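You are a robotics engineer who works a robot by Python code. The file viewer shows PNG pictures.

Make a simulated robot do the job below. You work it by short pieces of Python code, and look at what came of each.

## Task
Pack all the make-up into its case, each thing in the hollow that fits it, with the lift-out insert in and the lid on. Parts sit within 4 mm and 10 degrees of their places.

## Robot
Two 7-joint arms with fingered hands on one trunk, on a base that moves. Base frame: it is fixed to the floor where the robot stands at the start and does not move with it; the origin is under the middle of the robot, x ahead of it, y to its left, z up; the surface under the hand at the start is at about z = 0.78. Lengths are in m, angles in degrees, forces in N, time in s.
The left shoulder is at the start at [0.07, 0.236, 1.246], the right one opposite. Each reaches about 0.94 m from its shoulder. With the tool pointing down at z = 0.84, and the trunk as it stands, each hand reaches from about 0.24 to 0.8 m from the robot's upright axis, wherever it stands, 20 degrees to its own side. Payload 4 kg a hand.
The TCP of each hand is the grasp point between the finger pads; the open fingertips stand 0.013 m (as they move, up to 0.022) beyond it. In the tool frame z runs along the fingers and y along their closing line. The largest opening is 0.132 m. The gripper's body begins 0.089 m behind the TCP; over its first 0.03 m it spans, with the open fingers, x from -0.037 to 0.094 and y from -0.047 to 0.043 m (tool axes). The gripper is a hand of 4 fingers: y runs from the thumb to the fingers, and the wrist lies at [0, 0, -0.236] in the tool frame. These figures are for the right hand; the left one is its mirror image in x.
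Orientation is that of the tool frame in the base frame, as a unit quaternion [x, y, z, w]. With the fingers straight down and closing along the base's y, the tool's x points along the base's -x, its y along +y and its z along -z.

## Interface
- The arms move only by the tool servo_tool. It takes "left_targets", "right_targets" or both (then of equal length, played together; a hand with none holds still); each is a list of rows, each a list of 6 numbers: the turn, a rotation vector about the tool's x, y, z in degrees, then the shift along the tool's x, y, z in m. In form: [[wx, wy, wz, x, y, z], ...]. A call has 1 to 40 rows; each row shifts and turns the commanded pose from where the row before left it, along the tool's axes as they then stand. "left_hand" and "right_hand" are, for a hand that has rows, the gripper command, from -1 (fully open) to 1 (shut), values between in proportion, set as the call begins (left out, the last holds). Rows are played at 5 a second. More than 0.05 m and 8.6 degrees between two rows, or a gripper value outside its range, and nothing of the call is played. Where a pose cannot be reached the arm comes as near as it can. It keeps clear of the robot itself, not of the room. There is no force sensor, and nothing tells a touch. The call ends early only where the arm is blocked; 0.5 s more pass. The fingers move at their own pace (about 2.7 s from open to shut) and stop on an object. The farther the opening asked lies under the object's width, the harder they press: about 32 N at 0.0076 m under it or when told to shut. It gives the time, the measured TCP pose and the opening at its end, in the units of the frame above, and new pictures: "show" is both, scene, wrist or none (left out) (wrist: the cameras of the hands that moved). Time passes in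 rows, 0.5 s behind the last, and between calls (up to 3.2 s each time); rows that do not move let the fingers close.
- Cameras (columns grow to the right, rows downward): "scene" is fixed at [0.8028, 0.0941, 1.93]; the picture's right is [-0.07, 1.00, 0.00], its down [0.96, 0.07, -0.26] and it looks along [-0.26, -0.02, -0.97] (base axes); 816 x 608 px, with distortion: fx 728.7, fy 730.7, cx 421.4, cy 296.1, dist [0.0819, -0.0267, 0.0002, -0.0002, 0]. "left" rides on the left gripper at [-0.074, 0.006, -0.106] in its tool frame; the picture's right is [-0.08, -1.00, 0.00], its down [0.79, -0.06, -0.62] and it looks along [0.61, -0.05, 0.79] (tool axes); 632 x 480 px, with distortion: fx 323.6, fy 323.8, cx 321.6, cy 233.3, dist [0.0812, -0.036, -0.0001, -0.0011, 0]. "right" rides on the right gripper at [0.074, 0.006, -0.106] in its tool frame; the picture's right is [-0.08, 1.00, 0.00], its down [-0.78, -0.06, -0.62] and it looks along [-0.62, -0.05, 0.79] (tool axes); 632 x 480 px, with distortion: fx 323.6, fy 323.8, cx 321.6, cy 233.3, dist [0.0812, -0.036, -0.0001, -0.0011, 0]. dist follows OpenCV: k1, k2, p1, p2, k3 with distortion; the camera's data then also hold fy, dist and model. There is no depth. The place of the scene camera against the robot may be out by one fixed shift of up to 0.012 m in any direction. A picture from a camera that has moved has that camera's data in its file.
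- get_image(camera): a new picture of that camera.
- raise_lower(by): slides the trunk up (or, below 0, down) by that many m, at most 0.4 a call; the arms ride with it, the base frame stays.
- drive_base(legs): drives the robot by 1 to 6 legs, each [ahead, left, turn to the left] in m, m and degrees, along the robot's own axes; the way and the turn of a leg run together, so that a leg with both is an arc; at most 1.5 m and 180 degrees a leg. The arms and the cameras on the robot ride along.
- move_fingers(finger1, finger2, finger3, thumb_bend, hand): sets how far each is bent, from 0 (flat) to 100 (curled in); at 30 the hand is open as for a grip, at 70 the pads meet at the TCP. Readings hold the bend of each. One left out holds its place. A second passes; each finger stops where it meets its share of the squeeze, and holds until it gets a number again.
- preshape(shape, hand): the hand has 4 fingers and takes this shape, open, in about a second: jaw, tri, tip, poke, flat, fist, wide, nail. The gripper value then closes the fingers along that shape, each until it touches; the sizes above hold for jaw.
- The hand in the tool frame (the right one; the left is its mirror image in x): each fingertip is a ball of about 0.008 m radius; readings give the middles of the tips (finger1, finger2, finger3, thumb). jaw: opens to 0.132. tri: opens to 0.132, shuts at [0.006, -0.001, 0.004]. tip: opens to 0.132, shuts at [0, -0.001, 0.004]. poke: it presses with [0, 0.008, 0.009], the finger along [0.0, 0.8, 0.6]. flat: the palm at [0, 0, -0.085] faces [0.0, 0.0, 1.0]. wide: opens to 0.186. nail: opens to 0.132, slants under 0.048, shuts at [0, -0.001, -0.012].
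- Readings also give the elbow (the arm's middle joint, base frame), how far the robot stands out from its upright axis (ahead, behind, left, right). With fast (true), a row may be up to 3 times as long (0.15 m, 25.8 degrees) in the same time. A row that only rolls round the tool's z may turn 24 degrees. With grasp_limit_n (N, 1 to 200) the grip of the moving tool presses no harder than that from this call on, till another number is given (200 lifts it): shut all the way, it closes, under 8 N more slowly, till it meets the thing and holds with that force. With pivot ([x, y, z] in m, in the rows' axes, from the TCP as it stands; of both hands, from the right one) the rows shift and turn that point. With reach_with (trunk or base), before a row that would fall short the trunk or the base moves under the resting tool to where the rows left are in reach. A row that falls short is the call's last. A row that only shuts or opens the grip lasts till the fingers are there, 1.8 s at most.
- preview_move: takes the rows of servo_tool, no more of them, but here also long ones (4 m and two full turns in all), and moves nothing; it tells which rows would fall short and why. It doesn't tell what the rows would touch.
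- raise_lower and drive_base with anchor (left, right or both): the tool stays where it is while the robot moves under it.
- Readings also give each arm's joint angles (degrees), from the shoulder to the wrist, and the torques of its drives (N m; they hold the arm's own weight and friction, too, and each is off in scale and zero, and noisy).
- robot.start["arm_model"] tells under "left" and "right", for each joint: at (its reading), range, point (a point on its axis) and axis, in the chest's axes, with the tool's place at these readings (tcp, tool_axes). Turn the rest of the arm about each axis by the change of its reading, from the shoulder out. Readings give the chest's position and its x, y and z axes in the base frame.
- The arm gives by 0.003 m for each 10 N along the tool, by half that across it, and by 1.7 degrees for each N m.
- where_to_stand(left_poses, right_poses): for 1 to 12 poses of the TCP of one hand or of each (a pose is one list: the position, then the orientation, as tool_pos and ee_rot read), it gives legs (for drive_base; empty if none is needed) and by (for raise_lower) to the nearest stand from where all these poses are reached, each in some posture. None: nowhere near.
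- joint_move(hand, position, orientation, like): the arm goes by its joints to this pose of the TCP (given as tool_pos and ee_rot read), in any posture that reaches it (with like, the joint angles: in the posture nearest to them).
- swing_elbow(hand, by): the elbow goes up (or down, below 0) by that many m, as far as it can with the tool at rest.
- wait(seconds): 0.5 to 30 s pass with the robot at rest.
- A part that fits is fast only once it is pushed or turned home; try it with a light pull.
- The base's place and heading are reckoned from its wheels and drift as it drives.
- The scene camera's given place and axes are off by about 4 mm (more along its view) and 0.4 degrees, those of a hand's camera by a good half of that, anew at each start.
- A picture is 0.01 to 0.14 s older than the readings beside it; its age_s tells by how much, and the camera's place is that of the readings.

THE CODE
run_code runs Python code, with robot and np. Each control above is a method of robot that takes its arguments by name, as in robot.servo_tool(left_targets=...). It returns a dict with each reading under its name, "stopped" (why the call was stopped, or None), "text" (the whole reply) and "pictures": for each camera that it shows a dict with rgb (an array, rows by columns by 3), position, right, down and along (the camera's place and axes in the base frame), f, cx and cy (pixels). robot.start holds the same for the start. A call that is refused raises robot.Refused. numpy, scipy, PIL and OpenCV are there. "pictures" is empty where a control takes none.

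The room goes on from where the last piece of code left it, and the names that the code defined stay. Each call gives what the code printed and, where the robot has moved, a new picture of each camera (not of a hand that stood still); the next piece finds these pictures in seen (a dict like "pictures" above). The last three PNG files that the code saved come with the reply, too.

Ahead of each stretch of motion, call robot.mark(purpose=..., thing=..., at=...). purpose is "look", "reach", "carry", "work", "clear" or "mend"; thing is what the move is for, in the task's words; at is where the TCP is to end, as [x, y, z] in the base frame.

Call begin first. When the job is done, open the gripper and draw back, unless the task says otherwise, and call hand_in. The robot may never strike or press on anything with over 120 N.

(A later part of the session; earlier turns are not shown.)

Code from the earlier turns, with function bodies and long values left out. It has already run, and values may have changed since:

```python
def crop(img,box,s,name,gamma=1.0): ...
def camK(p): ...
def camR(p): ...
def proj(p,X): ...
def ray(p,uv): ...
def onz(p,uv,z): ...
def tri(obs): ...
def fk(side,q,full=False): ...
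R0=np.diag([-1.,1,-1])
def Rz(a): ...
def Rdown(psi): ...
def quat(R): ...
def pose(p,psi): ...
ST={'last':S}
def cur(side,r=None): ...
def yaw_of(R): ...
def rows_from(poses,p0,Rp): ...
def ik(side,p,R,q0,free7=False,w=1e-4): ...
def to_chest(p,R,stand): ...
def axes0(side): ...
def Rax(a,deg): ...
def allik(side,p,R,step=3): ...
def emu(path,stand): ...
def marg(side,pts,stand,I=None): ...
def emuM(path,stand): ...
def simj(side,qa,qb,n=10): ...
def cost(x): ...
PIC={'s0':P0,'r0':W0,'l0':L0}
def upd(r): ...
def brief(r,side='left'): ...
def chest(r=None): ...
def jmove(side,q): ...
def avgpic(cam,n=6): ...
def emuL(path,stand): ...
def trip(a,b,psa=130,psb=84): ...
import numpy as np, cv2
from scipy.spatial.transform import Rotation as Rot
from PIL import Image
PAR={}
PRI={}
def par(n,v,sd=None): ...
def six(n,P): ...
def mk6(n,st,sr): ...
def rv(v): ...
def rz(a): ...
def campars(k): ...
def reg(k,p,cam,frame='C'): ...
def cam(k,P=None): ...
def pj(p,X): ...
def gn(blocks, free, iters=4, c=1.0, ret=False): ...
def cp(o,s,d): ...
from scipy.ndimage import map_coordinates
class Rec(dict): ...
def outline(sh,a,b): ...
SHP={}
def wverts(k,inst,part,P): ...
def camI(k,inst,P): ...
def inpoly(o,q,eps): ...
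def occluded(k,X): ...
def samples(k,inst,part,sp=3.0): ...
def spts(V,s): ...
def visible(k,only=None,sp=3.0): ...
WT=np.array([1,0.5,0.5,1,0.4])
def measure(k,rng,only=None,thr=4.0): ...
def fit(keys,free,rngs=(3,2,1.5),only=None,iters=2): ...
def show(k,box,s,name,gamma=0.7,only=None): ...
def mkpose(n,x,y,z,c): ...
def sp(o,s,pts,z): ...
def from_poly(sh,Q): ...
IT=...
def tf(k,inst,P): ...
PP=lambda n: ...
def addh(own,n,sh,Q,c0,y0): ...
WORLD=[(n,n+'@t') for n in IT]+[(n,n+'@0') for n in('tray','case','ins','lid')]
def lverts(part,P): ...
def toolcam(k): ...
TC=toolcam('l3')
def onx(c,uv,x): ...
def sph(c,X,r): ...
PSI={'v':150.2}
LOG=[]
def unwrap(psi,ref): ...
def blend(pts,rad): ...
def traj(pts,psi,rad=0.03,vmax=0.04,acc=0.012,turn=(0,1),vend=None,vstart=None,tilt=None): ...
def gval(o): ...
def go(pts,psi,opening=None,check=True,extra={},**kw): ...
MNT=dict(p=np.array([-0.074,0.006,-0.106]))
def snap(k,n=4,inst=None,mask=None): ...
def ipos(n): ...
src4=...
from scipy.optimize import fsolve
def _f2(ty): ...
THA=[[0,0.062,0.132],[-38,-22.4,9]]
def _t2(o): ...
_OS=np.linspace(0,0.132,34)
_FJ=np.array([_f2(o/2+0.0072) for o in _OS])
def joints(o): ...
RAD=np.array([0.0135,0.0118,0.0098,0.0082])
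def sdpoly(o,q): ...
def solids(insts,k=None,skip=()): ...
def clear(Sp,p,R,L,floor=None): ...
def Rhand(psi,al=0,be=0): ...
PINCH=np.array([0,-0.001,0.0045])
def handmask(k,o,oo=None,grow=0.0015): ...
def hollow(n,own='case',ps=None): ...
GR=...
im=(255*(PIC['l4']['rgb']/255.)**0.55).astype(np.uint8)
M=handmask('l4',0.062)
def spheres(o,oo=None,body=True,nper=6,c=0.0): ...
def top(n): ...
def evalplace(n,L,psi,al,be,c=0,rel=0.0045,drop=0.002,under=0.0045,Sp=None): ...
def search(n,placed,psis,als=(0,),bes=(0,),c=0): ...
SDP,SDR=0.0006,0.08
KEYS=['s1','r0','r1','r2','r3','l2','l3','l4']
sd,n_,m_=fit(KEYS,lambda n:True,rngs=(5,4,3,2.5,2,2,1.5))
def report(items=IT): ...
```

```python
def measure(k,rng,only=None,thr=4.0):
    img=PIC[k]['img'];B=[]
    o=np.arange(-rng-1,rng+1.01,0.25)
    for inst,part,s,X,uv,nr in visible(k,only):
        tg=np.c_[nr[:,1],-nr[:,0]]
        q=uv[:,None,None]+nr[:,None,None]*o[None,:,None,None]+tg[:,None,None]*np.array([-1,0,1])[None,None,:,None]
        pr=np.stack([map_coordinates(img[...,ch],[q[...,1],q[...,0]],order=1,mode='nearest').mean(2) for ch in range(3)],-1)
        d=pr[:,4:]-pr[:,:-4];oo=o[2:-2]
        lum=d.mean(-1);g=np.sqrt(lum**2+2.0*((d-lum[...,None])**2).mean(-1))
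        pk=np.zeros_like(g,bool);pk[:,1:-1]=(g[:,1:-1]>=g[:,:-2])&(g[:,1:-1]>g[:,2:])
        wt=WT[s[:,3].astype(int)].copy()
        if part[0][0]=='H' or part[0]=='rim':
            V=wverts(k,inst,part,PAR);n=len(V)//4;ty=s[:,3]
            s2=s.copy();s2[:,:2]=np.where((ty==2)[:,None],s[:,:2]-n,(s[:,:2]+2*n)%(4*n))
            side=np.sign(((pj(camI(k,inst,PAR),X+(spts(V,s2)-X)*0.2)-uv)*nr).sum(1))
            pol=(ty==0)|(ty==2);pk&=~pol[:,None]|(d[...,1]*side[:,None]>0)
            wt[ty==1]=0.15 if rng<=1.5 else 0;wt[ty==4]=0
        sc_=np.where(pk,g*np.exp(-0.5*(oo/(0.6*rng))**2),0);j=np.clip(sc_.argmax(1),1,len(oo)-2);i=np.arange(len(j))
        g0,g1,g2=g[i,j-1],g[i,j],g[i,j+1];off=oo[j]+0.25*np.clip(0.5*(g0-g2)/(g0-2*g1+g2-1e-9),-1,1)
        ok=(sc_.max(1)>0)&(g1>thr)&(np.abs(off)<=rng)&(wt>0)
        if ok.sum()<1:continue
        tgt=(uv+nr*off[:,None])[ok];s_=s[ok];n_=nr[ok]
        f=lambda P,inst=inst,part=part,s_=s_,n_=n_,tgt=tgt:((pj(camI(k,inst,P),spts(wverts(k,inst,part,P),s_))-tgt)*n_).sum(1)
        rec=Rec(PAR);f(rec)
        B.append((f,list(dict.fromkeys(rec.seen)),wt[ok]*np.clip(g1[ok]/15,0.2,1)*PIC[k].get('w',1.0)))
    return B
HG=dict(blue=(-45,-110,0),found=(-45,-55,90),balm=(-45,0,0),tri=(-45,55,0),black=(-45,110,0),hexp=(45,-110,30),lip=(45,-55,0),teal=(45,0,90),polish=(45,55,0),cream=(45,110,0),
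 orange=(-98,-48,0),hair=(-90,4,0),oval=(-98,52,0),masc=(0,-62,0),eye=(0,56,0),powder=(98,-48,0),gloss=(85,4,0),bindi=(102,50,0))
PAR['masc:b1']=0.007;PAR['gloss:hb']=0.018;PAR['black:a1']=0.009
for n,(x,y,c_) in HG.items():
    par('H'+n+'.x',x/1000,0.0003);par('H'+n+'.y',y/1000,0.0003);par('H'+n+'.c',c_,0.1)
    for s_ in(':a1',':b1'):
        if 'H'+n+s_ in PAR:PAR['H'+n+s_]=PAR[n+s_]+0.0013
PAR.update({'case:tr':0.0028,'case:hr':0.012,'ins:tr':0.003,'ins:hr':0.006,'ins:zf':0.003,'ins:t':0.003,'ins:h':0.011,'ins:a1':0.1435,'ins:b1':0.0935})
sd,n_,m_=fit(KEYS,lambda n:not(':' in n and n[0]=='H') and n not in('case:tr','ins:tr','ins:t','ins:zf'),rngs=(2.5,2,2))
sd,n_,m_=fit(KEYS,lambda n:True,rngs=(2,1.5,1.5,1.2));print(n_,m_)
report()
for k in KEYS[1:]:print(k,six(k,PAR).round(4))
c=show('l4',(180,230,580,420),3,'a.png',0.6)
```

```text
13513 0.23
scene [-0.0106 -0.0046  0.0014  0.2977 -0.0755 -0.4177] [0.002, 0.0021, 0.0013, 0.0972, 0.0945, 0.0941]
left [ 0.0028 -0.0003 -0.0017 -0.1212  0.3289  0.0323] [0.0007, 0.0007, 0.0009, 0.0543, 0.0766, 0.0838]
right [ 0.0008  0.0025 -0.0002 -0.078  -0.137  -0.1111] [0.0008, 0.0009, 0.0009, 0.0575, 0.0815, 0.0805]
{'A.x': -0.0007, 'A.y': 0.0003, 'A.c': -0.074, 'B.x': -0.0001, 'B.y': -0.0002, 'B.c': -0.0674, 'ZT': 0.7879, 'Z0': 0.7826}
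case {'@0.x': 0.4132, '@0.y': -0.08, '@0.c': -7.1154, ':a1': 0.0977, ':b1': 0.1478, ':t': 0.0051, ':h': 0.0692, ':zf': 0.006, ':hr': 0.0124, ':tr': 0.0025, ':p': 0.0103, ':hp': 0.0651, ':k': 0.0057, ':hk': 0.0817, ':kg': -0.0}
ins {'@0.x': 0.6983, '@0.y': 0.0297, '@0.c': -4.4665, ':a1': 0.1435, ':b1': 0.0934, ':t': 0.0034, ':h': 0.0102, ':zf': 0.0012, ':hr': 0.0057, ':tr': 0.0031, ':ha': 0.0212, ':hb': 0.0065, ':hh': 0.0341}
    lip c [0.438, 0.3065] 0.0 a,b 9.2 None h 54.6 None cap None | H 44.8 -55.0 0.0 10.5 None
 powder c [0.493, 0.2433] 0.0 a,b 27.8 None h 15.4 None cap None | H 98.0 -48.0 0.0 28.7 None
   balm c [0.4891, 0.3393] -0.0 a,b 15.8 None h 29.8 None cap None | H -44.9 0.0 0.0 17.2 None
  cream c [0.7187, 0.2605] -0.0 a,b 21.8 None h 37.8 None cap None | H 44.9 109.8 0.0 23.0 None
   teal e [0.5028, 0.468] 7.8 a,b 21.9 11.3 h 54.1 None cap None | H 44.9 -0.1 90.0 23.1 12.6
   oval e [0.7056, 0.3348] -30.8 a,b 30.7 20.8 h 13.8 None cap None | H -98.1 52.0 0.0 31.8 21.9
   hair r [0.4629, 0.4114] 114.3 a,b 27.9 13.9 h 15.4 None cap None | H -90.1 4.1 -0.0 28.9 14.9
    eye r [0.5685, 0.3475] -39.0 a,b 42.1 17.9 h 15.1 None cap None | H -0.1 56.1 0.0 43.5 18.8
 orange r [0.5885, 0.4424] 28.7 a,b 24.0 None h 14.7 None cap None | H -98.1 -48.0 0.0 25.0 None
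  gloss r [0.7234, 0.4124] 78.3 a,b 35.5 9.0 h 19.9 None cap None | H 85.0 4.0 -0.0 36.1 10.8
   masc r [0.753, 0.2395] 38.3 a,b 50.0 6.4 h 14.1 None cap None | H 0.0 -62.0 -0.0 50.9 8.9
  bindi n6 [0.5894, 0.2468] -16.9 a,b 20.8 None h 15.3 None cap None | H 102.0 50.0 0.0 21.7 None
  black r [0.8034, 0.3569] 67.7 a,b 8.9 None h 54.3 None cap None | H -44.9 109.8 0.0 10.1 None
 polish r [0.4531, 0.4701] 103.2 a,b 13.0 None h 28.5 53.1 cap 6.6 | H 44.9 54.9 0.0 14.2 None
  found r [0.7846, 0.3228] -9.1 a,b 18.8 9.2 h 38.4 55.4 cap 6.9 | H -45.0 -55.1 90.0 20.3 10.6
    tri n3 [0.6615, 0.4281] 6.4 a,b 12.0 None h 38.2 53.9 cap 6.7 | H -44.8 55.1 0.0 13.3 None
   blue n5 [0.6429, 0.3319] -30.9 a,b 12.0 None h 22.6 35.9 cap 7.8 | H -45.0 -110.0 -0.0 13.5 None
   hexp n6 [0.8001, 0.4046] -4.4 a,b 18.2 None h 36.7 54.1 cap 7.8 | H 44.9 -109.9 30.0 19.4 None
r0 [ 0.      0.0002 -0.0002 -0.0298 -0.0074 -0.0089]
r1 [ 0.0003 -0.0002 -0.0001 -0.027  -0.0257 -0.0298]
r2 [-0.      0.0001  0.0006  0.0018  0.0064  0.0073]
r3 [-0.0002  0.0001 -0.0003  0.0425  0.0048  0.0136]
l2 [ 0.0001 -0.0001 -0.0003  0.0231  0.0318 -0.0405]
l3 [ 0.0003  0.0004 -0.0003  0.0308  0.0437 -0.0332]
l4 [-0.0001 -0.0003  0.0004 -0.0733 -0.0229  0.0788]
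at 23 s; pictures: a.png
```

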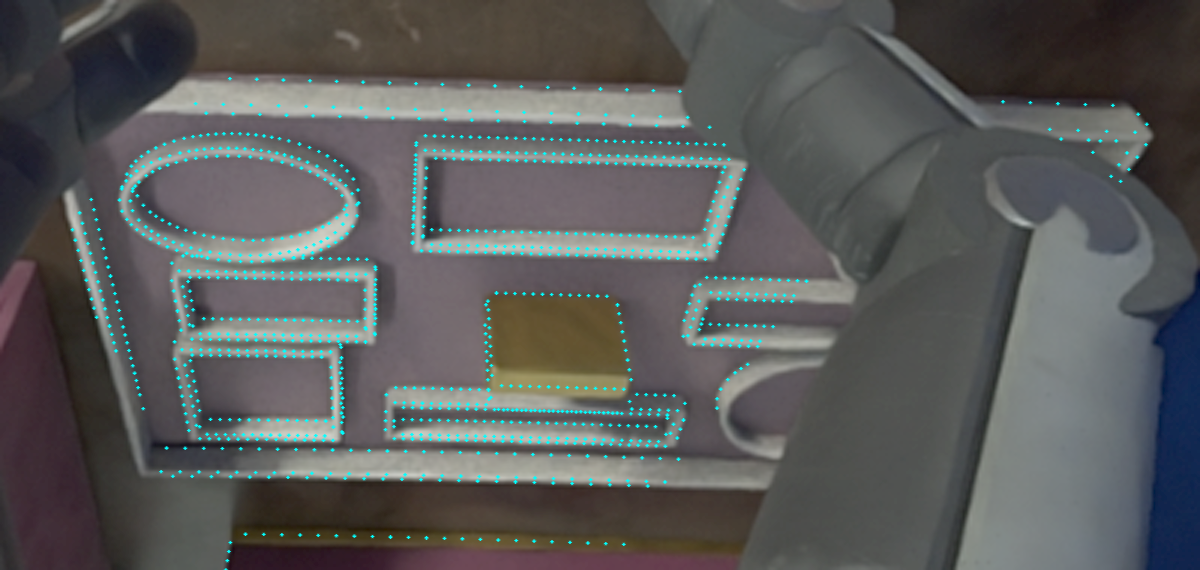

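```python
src5=r'''
MR_=np.array([[-0.0768,-0.9970,0.001],[0.7856,-0.061,-0.6158],[0.614,-0.0468,0.7879]]);u_,_,v_=np.linalg.svd(MR_);MNT['R']=u_@v_
def tool_from(pos,Rc):
    R=Rc.T@MNT['R'];return pos-R@MNT['p'],R
def tcp_of(k):
    p=PIC[k];e=six(k,PAR);return tool_from(p['position']+e[:3]@p['R0'],rv(e[3:])@p['R0'])
EST={}
def traj(pts,psi,al=0,be=0,rad=0.03,vmax=0.04,acc=0.012,turn=(0,1),vend=None,vstart=None,R=None):
    p0,Rc=EST['p'],EST['R'];psi0=PSI['v']
    P=blend([p0]+list(pts),rad);s=np.r_[0,np.cumsum(np.linalg.norm(np.diff(P,axis=0),axis=1)+1e-9)]
    S_=np.linspace(0,s[-1],600);P=np.c_[[np.interp(S_,s,P[:,i]) for i in range(3)]].T
    a,b=turn
    if b<=0:b=s[-1]+b
    elif b==1:b=s[-1]
    U=np.clip((S_-a)/max(b-a,1e-6),0,1);U=0.5*U+0.5*(3*U*U-2*U**3)
    e0=Rot.from_matrix(Rdown(psi0).T@Rc).as_rotvec(degrees=True);e1=Rot.from_matrix(Rdown(psi).T@(Rhand(psi,al,be) if R is None else R)).as_rotvec(degrees=True)
    ang=np.hypot(abs(psi-psi0)+abs(e1[2]-e0[2]),np.linalg.norm(e1[:2]-e0[:2])*1.5)
    ds=np.maximum(np.diff(S_),np.diff(U)*ang/8.2*vmax)
    v=np.full(600,vmax)
    if vend:v[S_>s[-1]-vend[0]]=vend[1]
    if vstart:v[S_<vstart[0]]=vstart[1]
    v[0]=v[-1]=0
    for i in range(1,600):v[i]=min(v[i],np.sqrt(v[i-1]**2+2*acc*ds[i-1]))
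    for i in range(598,-1,-1):v[i]=min(v[i],np.sqrt(v[i+1]**2+2*acc*ds[i]))
    T=np.r_[0,np.cumsum(2*ds/(v[1:]+v[:-1]))];n=int(np.ceil(T[-1]));poses=[]
    for t in np.arange(1,n+1)*T[-1]/n:
        w=np.interp(t,T,U);poses.append((np.array([np.interp(t,T,P[:,i]) for i in range(3)]),Rdown(psi0+(psi-psi0)*w)@rv(e0*(1-w)+e1*w)))
    return poses,rows_from(poses,p0,Rc)
def go(pts,psi,opening=None,check=True,extra={},lead=0,**kw):
    poses,rows=traj(pts,psi,**kw);rows=[[0.]*6]*lead+rows
    assert len(rows)<=40,len(rows)
    if check:
        t=robot.preview_move(left_targets=rows)['text']
        if not t.startswith('every row'):raise RuntimeError(t)
    a=dict(left_targets=rows,**extra)
    if opening is not None:a['left_hand']=gval(opening)
    r=upd(robot.servo_tool(**a));PSI['v']=psi;EST['p'],EST['R']=poses[-1]
    p,R=cur('left');e=p-poses[-1][0];er=Rot.from_matrix(R@poses[-1][1].T).as_rotvec(degrees=True)
    LOG.append(r);print('rows',len(rows),'err mm',(e*1000).round(1),'deg',er.round(2),'open',r['left_opening'],'q',np.round(r['left_joint angles']).astype(int).tolist(),'t',r['time'])
    if r.get('stopped'):EST['p'],EST['R']=p,R;raise RuntimeError(r['stopped'])
    return r
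MS=[]
def snap(k,n=4,inst=None,o=None,c=0,oo=None):
    p=avgpic('left',n);reg(k,p,'left')
    for s_ in'xyz':PRI[k+'.'+s_]=(0,SDP)
    for s_ in'abc':PRI[k+'.'+s_]=(0,SDR)
    p['tcp']=tool_from(p['position'],p['R0']);p['inst']=list(inst or WORLD);p['tips']=np.array(ST['last']['left_fingertips']);p['est']=(EST['p'].copy(),EST['R'].copy())
    hp,hR=cur('left');MS.append(np.r_[hR.T@(p['position']-hp),Rot.from_matrix(MNT['R'].T@p['R0']@hR).as_rotvec(degrees=True)])
    t=p['tips'];p['mask']=handmask(t[1,1],t[3,1],(t[0,1]+t[2,1])/2)
    return p
def handmask(fy,ty,oy,grow=0.002):
    o=fy-0.0072-ty-0.009;c=(fy-0.0072+ty+0.009)/2;M=np.zeros((480,632),np.uint8)
    cv2.fillPoly(M,[np.array([(0,405),(100,365),(190,432),(330,426),(365,442),(417,440),(430,415),(560,400),(566,480),(0,480)])],1)
    for s in spheres(o,2*(oy-0.0072),False,10,c):
        cv2.fillPoly(M,[np.round(sph(TC,s[:3],s[3]+grow)).astype(np.int32)],1)
    return M
def adopt(k):
    p,R=tcp_of(k);q,Q=PIC[k]['est']
    print('vision-est mm',((p-q)*1000).round(1),Rot.from_matrix(R@Q.T).as_rotvec(degrees=True).round(2),'| pic corr',(six(k,PAR)*[1e3,1e3,1e3,1,1,1]).round(2))
    EST['p'],EST['R']=p,R
'''
exec(src5)
for k in('l2','l3','l4'):PIC[k]['tcp']=tool_from(PIC[k]['position'],PIC[k]['R0'])
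TC=toolcam('l4');print(TC['position'])
EST['p'],EST['R']=tcp_of('l4');print(EST['p'],yaw_of(EST['R']))
n='cream';cc=-0.018;Rg=Rhand(86,0,3);pg=ipos(n)+[0,0,0.031]-Rg@(PINCH+[0,cc,0])
print(pg,clear(spheres(0.0556,c=cc),pg,Rg,solids([i for i in WORLD if i[0]!=n])),clear(spheres(0.0556,c=cc),pg,Rg,solids([(n,n+'@t')])))
robot.mark(purpose='reach',thing='cream jar',at=pg.round(3).tolist())
r=upd(robot.move_fingers(hand='left',finger1=64,finger2=64,finger3=64,thumb_bend=43));print(r['left_fingertips'],r['left_opening'])
r=go([np.r_[pg[:2],0.872],pg],86,be=3,rad=[(0.025,0.02)],vend=(0.02,0.012),turn=(0,-0.03),extra=dict(grasp_limit_n=15))
snap('l5');fit(['l5'],lambda n:n.startswith('l5.') or n in('cream@t.x','cream@t.y'),rngs=(3,2,1.5));adopt('l5');print(ipos('cream'),'in tool',EST['R'].T@(ipos('cream')+[0,0,0.031]-EST['p']))
c=show('l5',(0,0,632,480),2,'a.png',0.6)
```

```text
[-0.07546309  0.00326108 -0.1071241 ]
[0.6649357  0.2341413  0.87503051] 83.21610199248987
[0.69956378 0.26181213 0.82236753] (np.float64(0.012362221708721378), 'masc/body:3') (np.float64(0.005774896901162837), 'cream/body:3')
[[-0.023, 0.0184, 0.0062], [0.0009, 0.0179, 0.006], [0.0232, 0.0174, 0.0059], [-0.0002, -0.0534, 0.0041]] 0.0605
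rows 7 err mm [ 0.9 -1.1 -1.4] deg [-0.38 -0.07 -0.07] open 0.0602 q [79, 48, -124, 76, -45, -1, -38] t 25.8
vision-est mm [ 0.3 -1.2 -0.3] [-0.22 -0.02 -0.04] | pic corr [-0.54  0.16 -0.6  -0.1   0.04  0.1 ]
[0.71907179 0.26036327 0.78786809] in tool [-0.00112625 -0.01898647  0.00422645]
at 26 s; pictures: scene, left, a.png
```

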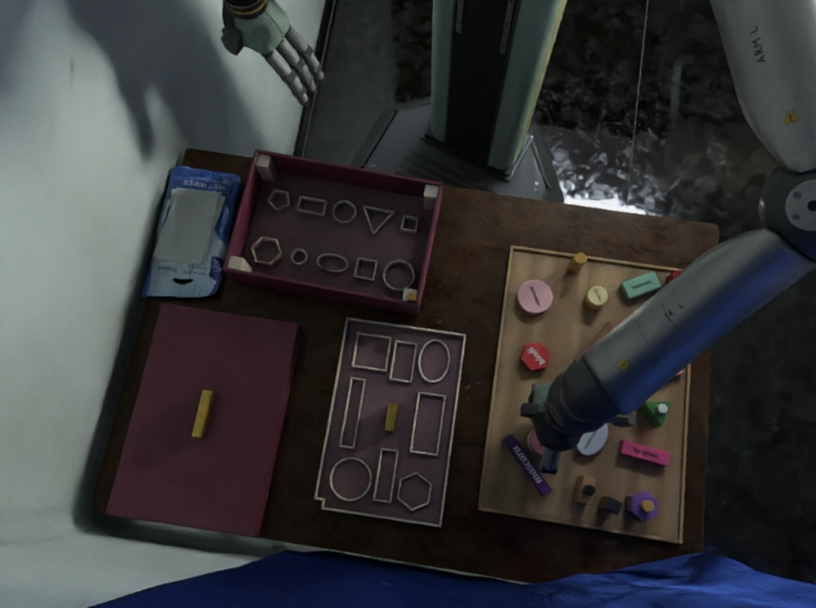

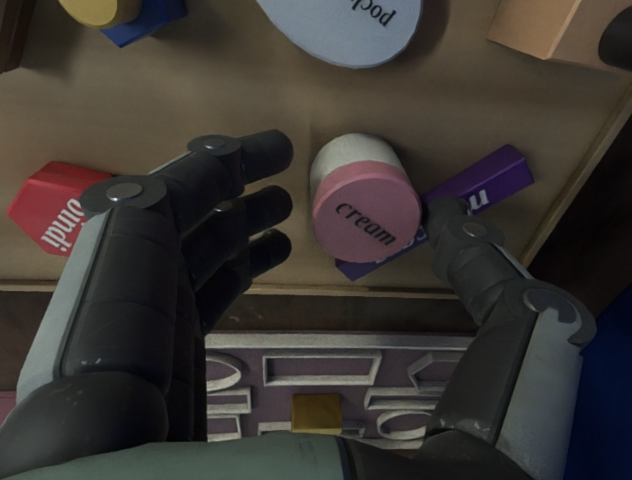

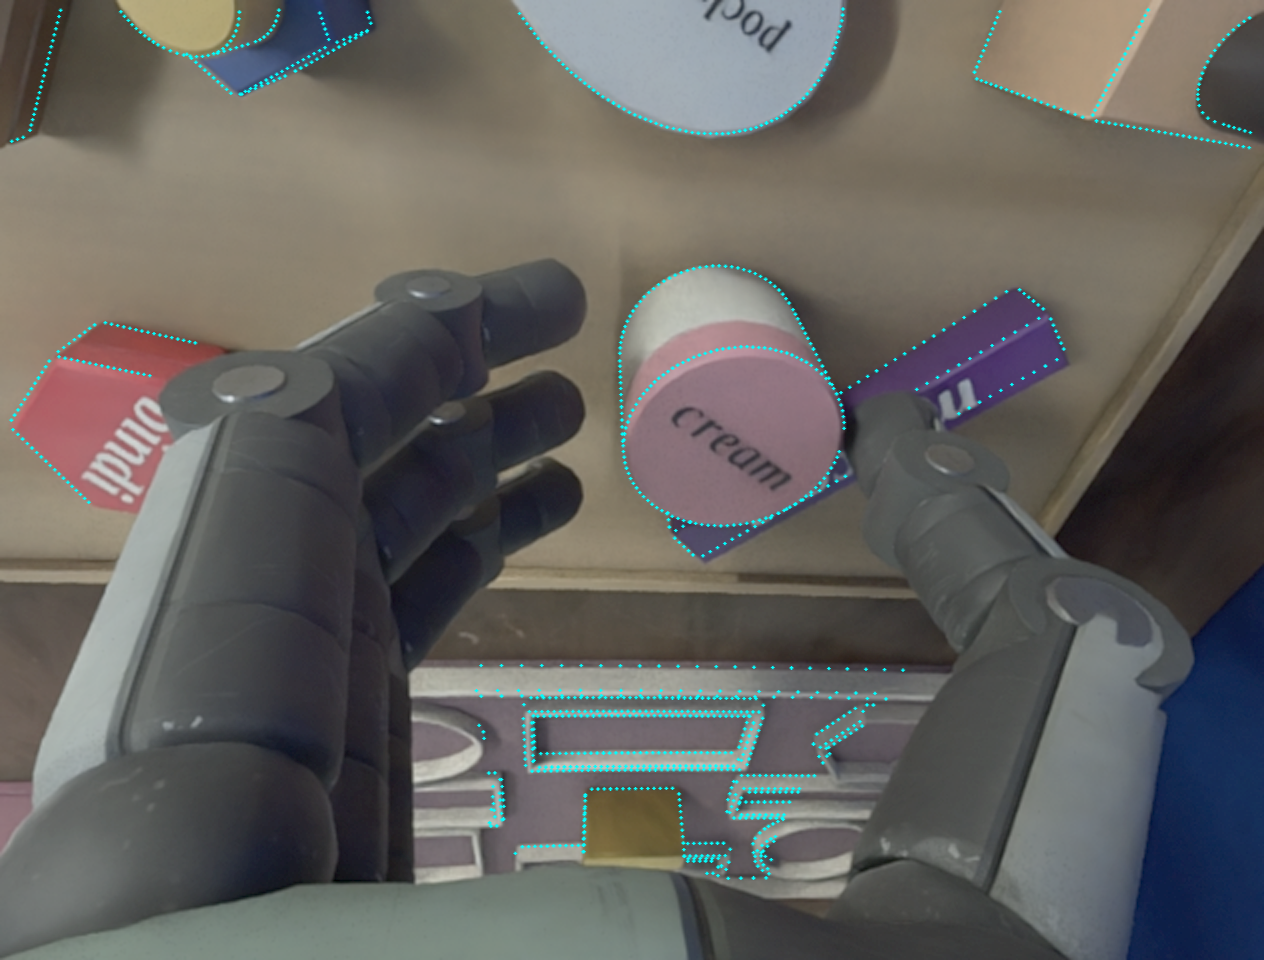

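```python
r=upd(robot.move_fingers(hand='left',finger1=70,finger2=70.5,finger3=70,thumb_bend=48.5));print(r['left_fingertips'],r['left_opening'],r['left_bend'])
def inhand(n,k):
    # item pose relative to the hand, from its pose on the tray
    hp,hR=tcp_of(k);H=hR@R0.T;t,R=tf(None,(n,n+'@t'),PAR);tl=H.T@(t-hp);Rl=H.T@R
    yw=np.degrees(np.arctan2(Rl[1,0],Rl[0,0]));e=Rot.from_matrix(Rl@rz(-yw)).as_rotvec(degrees=True)
    ps=n+'@h';mkpose(ps,*tl,yw);par(ps+'.a',e[0],3);par(ps+'.b',e[1],3);PRI[ps+'.z']=(tl[2],0.001)
    if IT.get(n,'r')[0]=='c':PRI[ps+'.c']=(yw,0.01)
    return ps
def hpose(ps):return (six(ps,PAR)*[1e3,1e3,1e3,1,1,1]).round(2)
ps=inhand('cream','l5');print(hpose(ps))
WORLD.remove(('cream','cream@t'));WORLD.append(('cream',ps))
snap('l6');print(fit(['l6'],lambda n:n.startswith('l6.') or n.startswith(ps),rngs=(4,3,2,1.5))[1:]);adopt('l6');print(hpose(ps))
c=show('l6',(150,50,550,350),3,'a.png',0.6)
```

```text
[[-0.0229, 0.0091, 0.006], [0.0003, 0.0102, 0.006], [0.0233, 0.008, 0.0059], [0.0002, -0.0472, 0.0043]] 0.0453 [70.0, 68.0, 70.0, 48.0]
[  1.25 -17.35 -35.18   3.03  -0.22 -85.96]
(934, 0.32)
vision-est mm [0.1 0.  0.1] [ 0.01 -0.08 -0.02] | pic corr [-0.6   0.02 -0.58 -0.13  0.02  0.04]
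[  1.44 -15.11 -35.59   5.17  -2.36 -85.96]
at 27 s; pictures: scene, left, a.png
```

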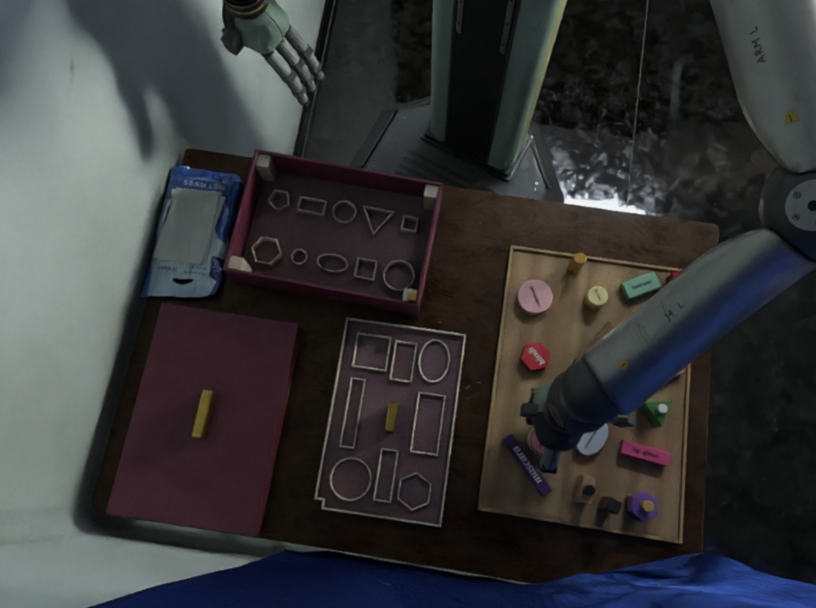

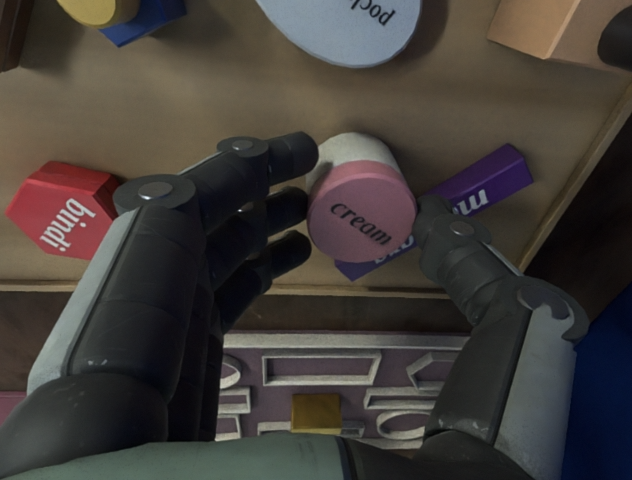

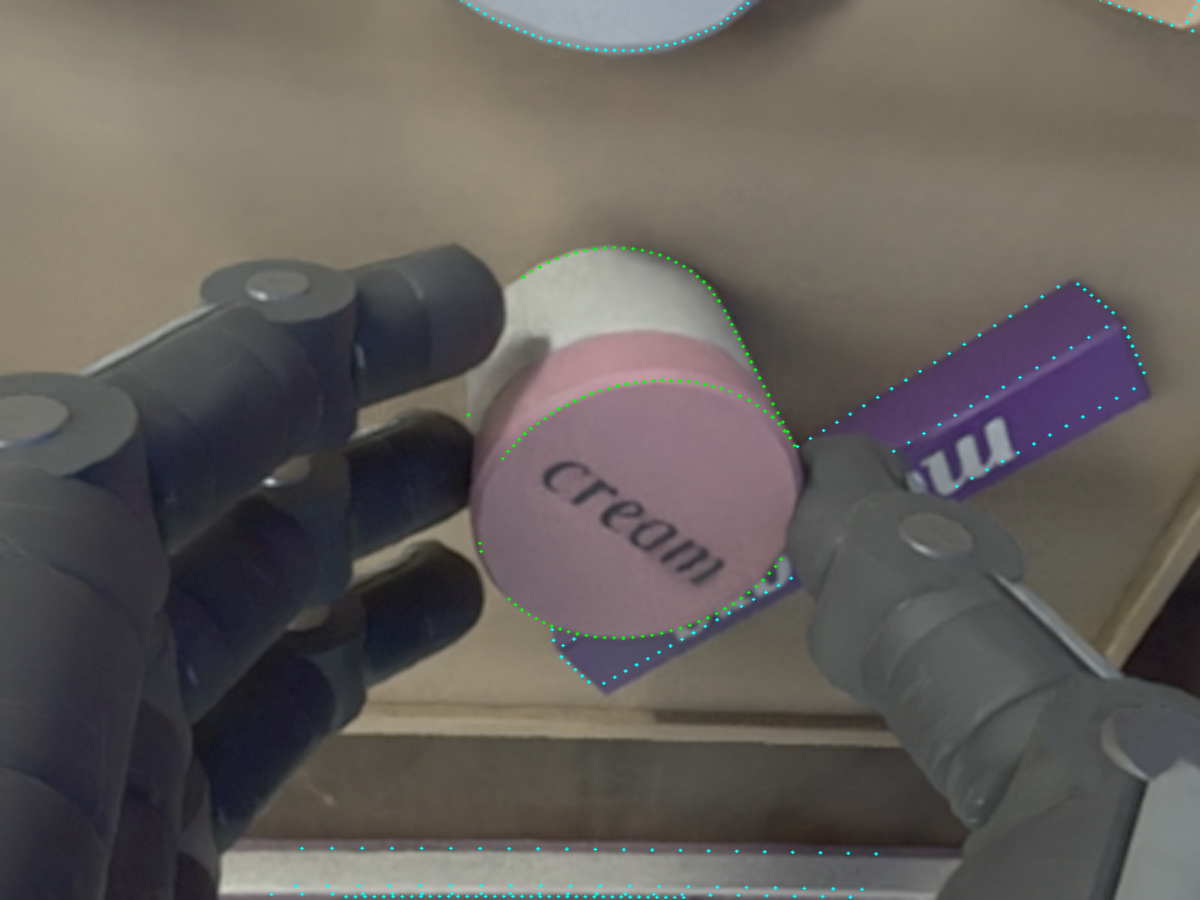

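```python
SYM=lambda n:{'c':0,'e':180,'n3':120,'n5':72,'n6':60}.get(IT[n][0],180 if n+':b1' in PAR else 90)
def hrot(ps):return rv([PAR[ps+'.a'],PAR[ps+'.b'],0])@rz(PAR[ps+'.c'])
def place(n,hint,dz,own='case',ps=None,tilt=None):
    h=n+'@h';hp,hy=hollow(n,own,ps);c=PAR[h+'.c'];sy=SYM(n)
    iy=hint+c if sy==0 else hy+sy*np.round((hint+c-hy)/sy)
    a,b=(PAR[h+'.a'],PAR[h+'.b']) if tilt is None else tilt
    H=rz(iy)@(rv([a,b,0])@rz(c)).T
    return hp+[0,0,dz]-H@six(h,PAR)[:3],H@R0,iy-c
def iworld(n):
    h=n+'@h';H=EST['R']@R0.T;R=H@hrot(h)
    return EST['p']+H@six(h,PAR)[:3],R
def status(n,own='case',ps=None):
    t,R=iworld(n);hp,hy=hollow(n,own,ps);sy=SYM(n) or 1e-9
    print(n,'bottom - hollow mm',((t-hp)*1000).round(2),'yaw err',round((np.degrees(np.arctan2(R[1,0],R[0,0]))-hy+sy/2)%sy-sy/2,2),'tilt',np.degrees(R[:2,2]).round(1))
PRI['cream@h.a']=(3,1.0);PRI['cream@h.b']=(-0.2,1.0)
fit(['l6'],lambda n:n.startswith(ps),rngs=(2,1.5));print(hpose(ps))
pp,Rp,psi=place('cream',86,0.045,tilt=(3,0));print(pp,psi)
robot.mark(purpose='carry',thing='cream jar',at=place('cream',86,0.0,tilt=(3,0))[0].round(3).tolist())
r=go([np.r_[EST['p'][:2],0.93],np.r_[pp[:2],0.93],pp],psi,R=Rp,rad=[(0.06,0.08),(0.05,0.04)],vstart=(0.008,0.008));print(r['left_fingertips'])
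snap('l7');print(fit(['l7'],lambda n:n.startswith('l7.') or n.startswith(ps),rngs=(4,3,2,1.5))[1:]);adopt('l7');print(hpose(ps));status('cream')
c=show('l7',(0,0,632,480),2,'a.png',0.6)
```

```text
[  1.09 -15.47 -35.92   4.51  -2.06 -85.96]
[0.45404986 0.02354725 0.86865372] 86.0
rows 16 err mm [ 0.4  0.7 -1.5] deg [ 0.04  0.32 -0.13] open 0.0445 q [79, 21, -117, 106, -63, -21, 14] t 31.2
[[-0.0233, 0.0078, 0.0057], [0.0001, 0.0118, 0.006], [0.0233, 0.008, 0.0059], [0.0008, -0.0448, 0.0041]]
(1621, 0.38)
vision-est mm [-0.1 -0.6 -0.3] [-0.13  0.28 -0.06] | pic corr [-0.9   0.14 -0.43  0.12  0.12  0.03]
[  0.6  -15.28 -36.48   4.07  -1.89 -85.96]
cream bottom - hollow mm [-0.49 -1.15 44.07] yaw err 0.0 tilt [ 1.2 -1.8]
at 31 s; pictures: scene, left, a.png
```

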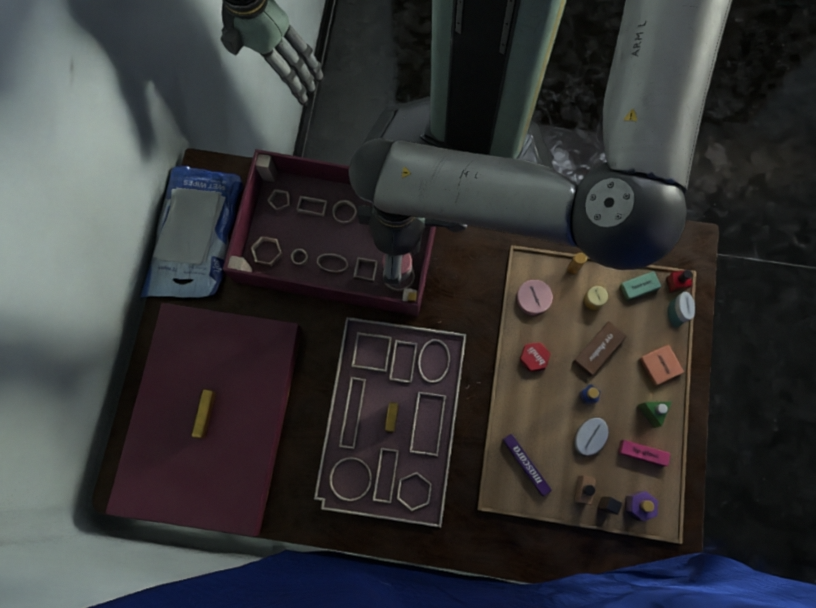

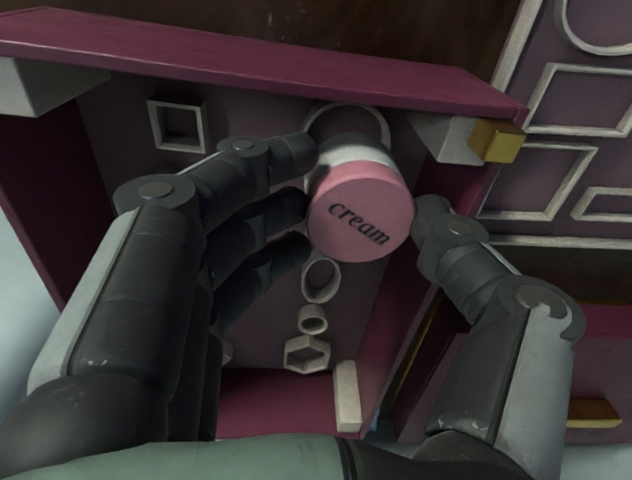

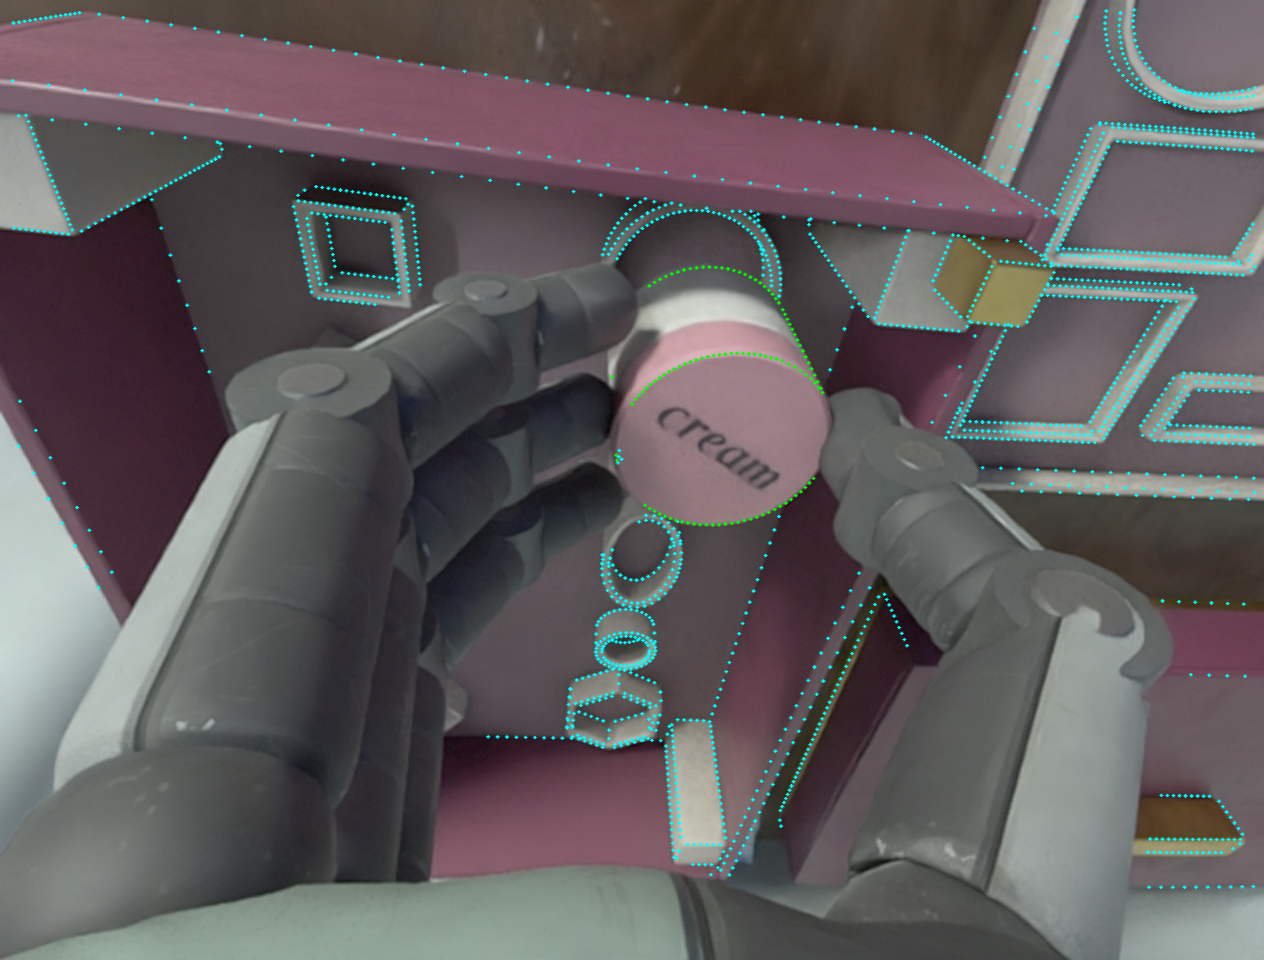

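```python
KEYS=['s1','r0','r1','r2','r3','l2','l3','l4','l5','l7']
sd,n_,m_=fit(KEYS,lambda n:True,rngs=(2.5,2,1.5,1.5));print(n_,m_)
report(['cream','blue','found','masc'])
for k in KEYS[5:]:print(k,(six(k,PAR)*[1e3,1e3,1e3,1,1,1]).round(2))
TC=toolcam('l7');print(TC['position']);adopt('l7');print(hpose(ps));status('cream')
pp,Rp,psi=place('cream',85,0.001,tilt=(3.5,-0.8))
L=solids([('case','case@0')])
for o_,c_ in((0.0425,-0.0155),(0.049,-0.0155)):print(clear(spheres(o_,0.002,c=c_),pp,Rp,L))
c=show('l7',(100,40,560,400),3,'a.png',0.6)
```

```text
16824 0.26
scene [-0.011  -0.0055  0.0007  0.3332 -0.0772 -0.4202] [0.0019, 0.002, 0.0011, 0.0948, 0.0902, 0.0778]
left [ 0.0024  0.0004 -0.0024 -0.0972  0.3598  0.0703] [0.0006, 0.0006, 0.0007, 0.0427, 0.0626, 0.0695]
right [ 0.0005  0.0031 -0.0007 -0.074  -0.1252 -0.0931] [0.0007, 0.0007, 0.0008, 0.0555, 0.076, 0.075]
{'A.x': -0.0008, 'A.y': 0.0004, 'A.c': -0.082, 'B.x': 0.0, 'B.y': -0.0001, 'B.c': -0.0714, 'ZT': 0.7886, 'Z0': 0.7837}
case {'@0.x': 0.4133, '@0.y': -0.0804, '@0.c': -7.1261, ':a1': 0.0977, ':b1': 0.1478, ':t': 0.005, ':h': 0.069, ':zf': 0.0058, ':hr': 0.0125, ':tr': 0.0025, ':p': 0.0103, ':hp': 0.0653, ':k': 0.0057, ':hk': 0.0815, ':kg': 0.0001}
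ins {'@0.x': 0.6984, '@0.y': 0.0293, '@0.c': -4.4652, ':a1': 0.1436, ':b1': 0.0935, ':t': 0.0032, ':h': 0.0101, ':zf': 0.0008, ':hr': 0.0061, ':tr': 0.0029, ':ha': 0.0215, ':hb': 0.0065, ':hh': 0.0338}
  cream c [0.7189, 0.2601] 0.0 a,b 21.9 None h 37.7 None cap None | H 44.9 109.9 0.0 23.1 None
   blue n5 [0.6432, 0.3316] -31.2 a,b 12.0 None h 22.1 36.0 cap 7.8 | H -44.9 -110.0 -0.0 13.6 None
  found r [0.7847, 0.3223] -9.2 a,b 19.1 9.0 h 38.2 55.4 cap 7.0 | H -44.9 -55.1 90.0 20.3 10.6
   masc r [0.7531, 0.2392] 38.4 a,b 50.0 6.5 h 14.2 None cap None | H -0.0 -62.0 -0.0 51.0 9.0
l2 [ 0.2  -0.35 -0.27 -0.02  0.02 -0.05]
l3 [ 0.35  0.35 -0.03  0.01  0.02 -0.05]
l4 [ 0.5  -0.33  0.74 -0.08 -0.04  0.06]
l5 [-0.37 -0.1  -0.41 -0.05 -0.01  0.05]
l7 [-0.46  0.31 -0.07  0.1   0.07  0.01]
[-0.0753415   0.00366504 -0.10816546]
vision-est mm [ 0.4 -0.9 -0.4] [-0.11  0.24 -0.05] | pic corr [-0.46  0.31 -0.07  0.1   0.07  0.01]
[ -0.04 -15.04 -35.85   3.91  -1.6  -85.96]
cream bottom - hollow mm [-0.32 -1.72 43.64] yaw err 0.0 tilt [ 1.  -1.5]
(np.float64(0.004733665235182861), 'case/wall:0')
(np.float64(0.0043467789959150405), 'case/wall:3')
at 31 s; pictures: a.png
```

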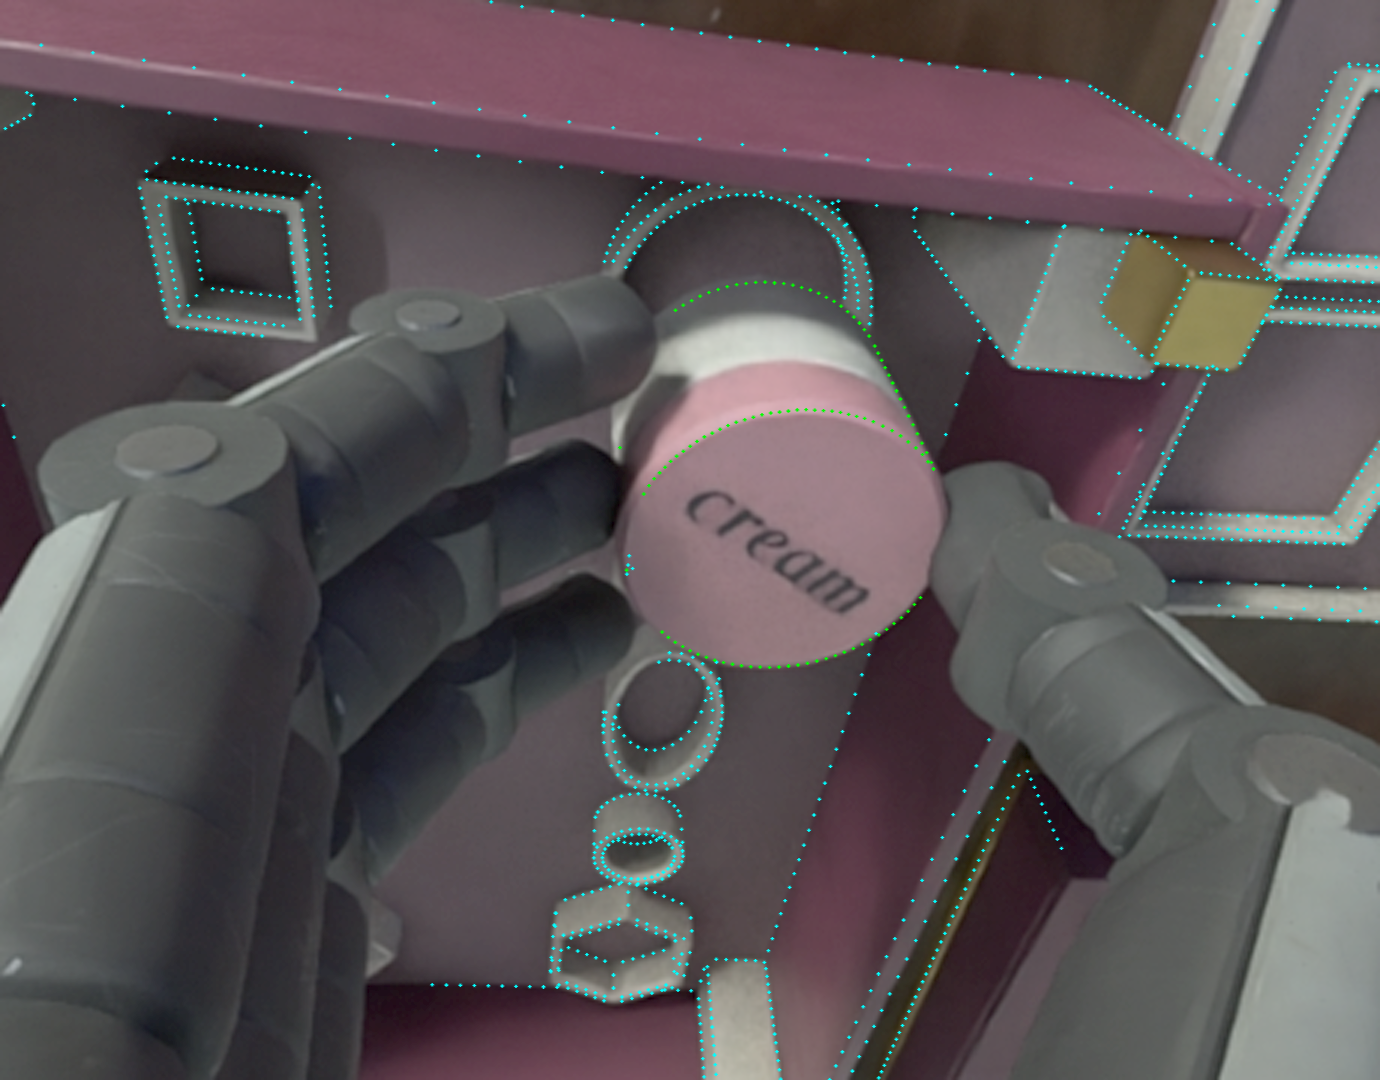

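```python
pp,Rp,psi=place('cream',85,0.016,tilt=(3.5,-0.8))
r=go([np.r_[pp[:2],EST['p'][2]-0.012],pp],psi,R=Rp,rad=0.008,acc=0.006)
snap('l8');print(fit(['l8'],lambda n:n.startswith('l8.') or n.startswith(ps),rngs=(3,2,1.5))[1:]);adopt('l8');print(hpose(ps));status('cream')
c=show('l8',(220,60,480,290),5,'a.png',0.5)
```

```text
rows 5 err mm [-1.2  2.2 -0.6] deg [ 0.38 -0.04  0.15] open 0.0445 q [76, 21, -119, 103, -59, -24, 10] t 32.5
(1257, 0.33)
vision-est mm [-0.2  1.1 -0.3] [ 0.37 -0.02  0.19] | pic corr [ 0.17  0.97  1.11  0.01 -0.    0.09]
[  0.64 -14.56 -34.53   2.9    0.06 -85.96]
cream bottom - hollow mm [-0.64  2.08 17.  ] yaw err -0.0 tilt [-0.5  0.5]
at 33 s; pictures: scene, left, a.png
```

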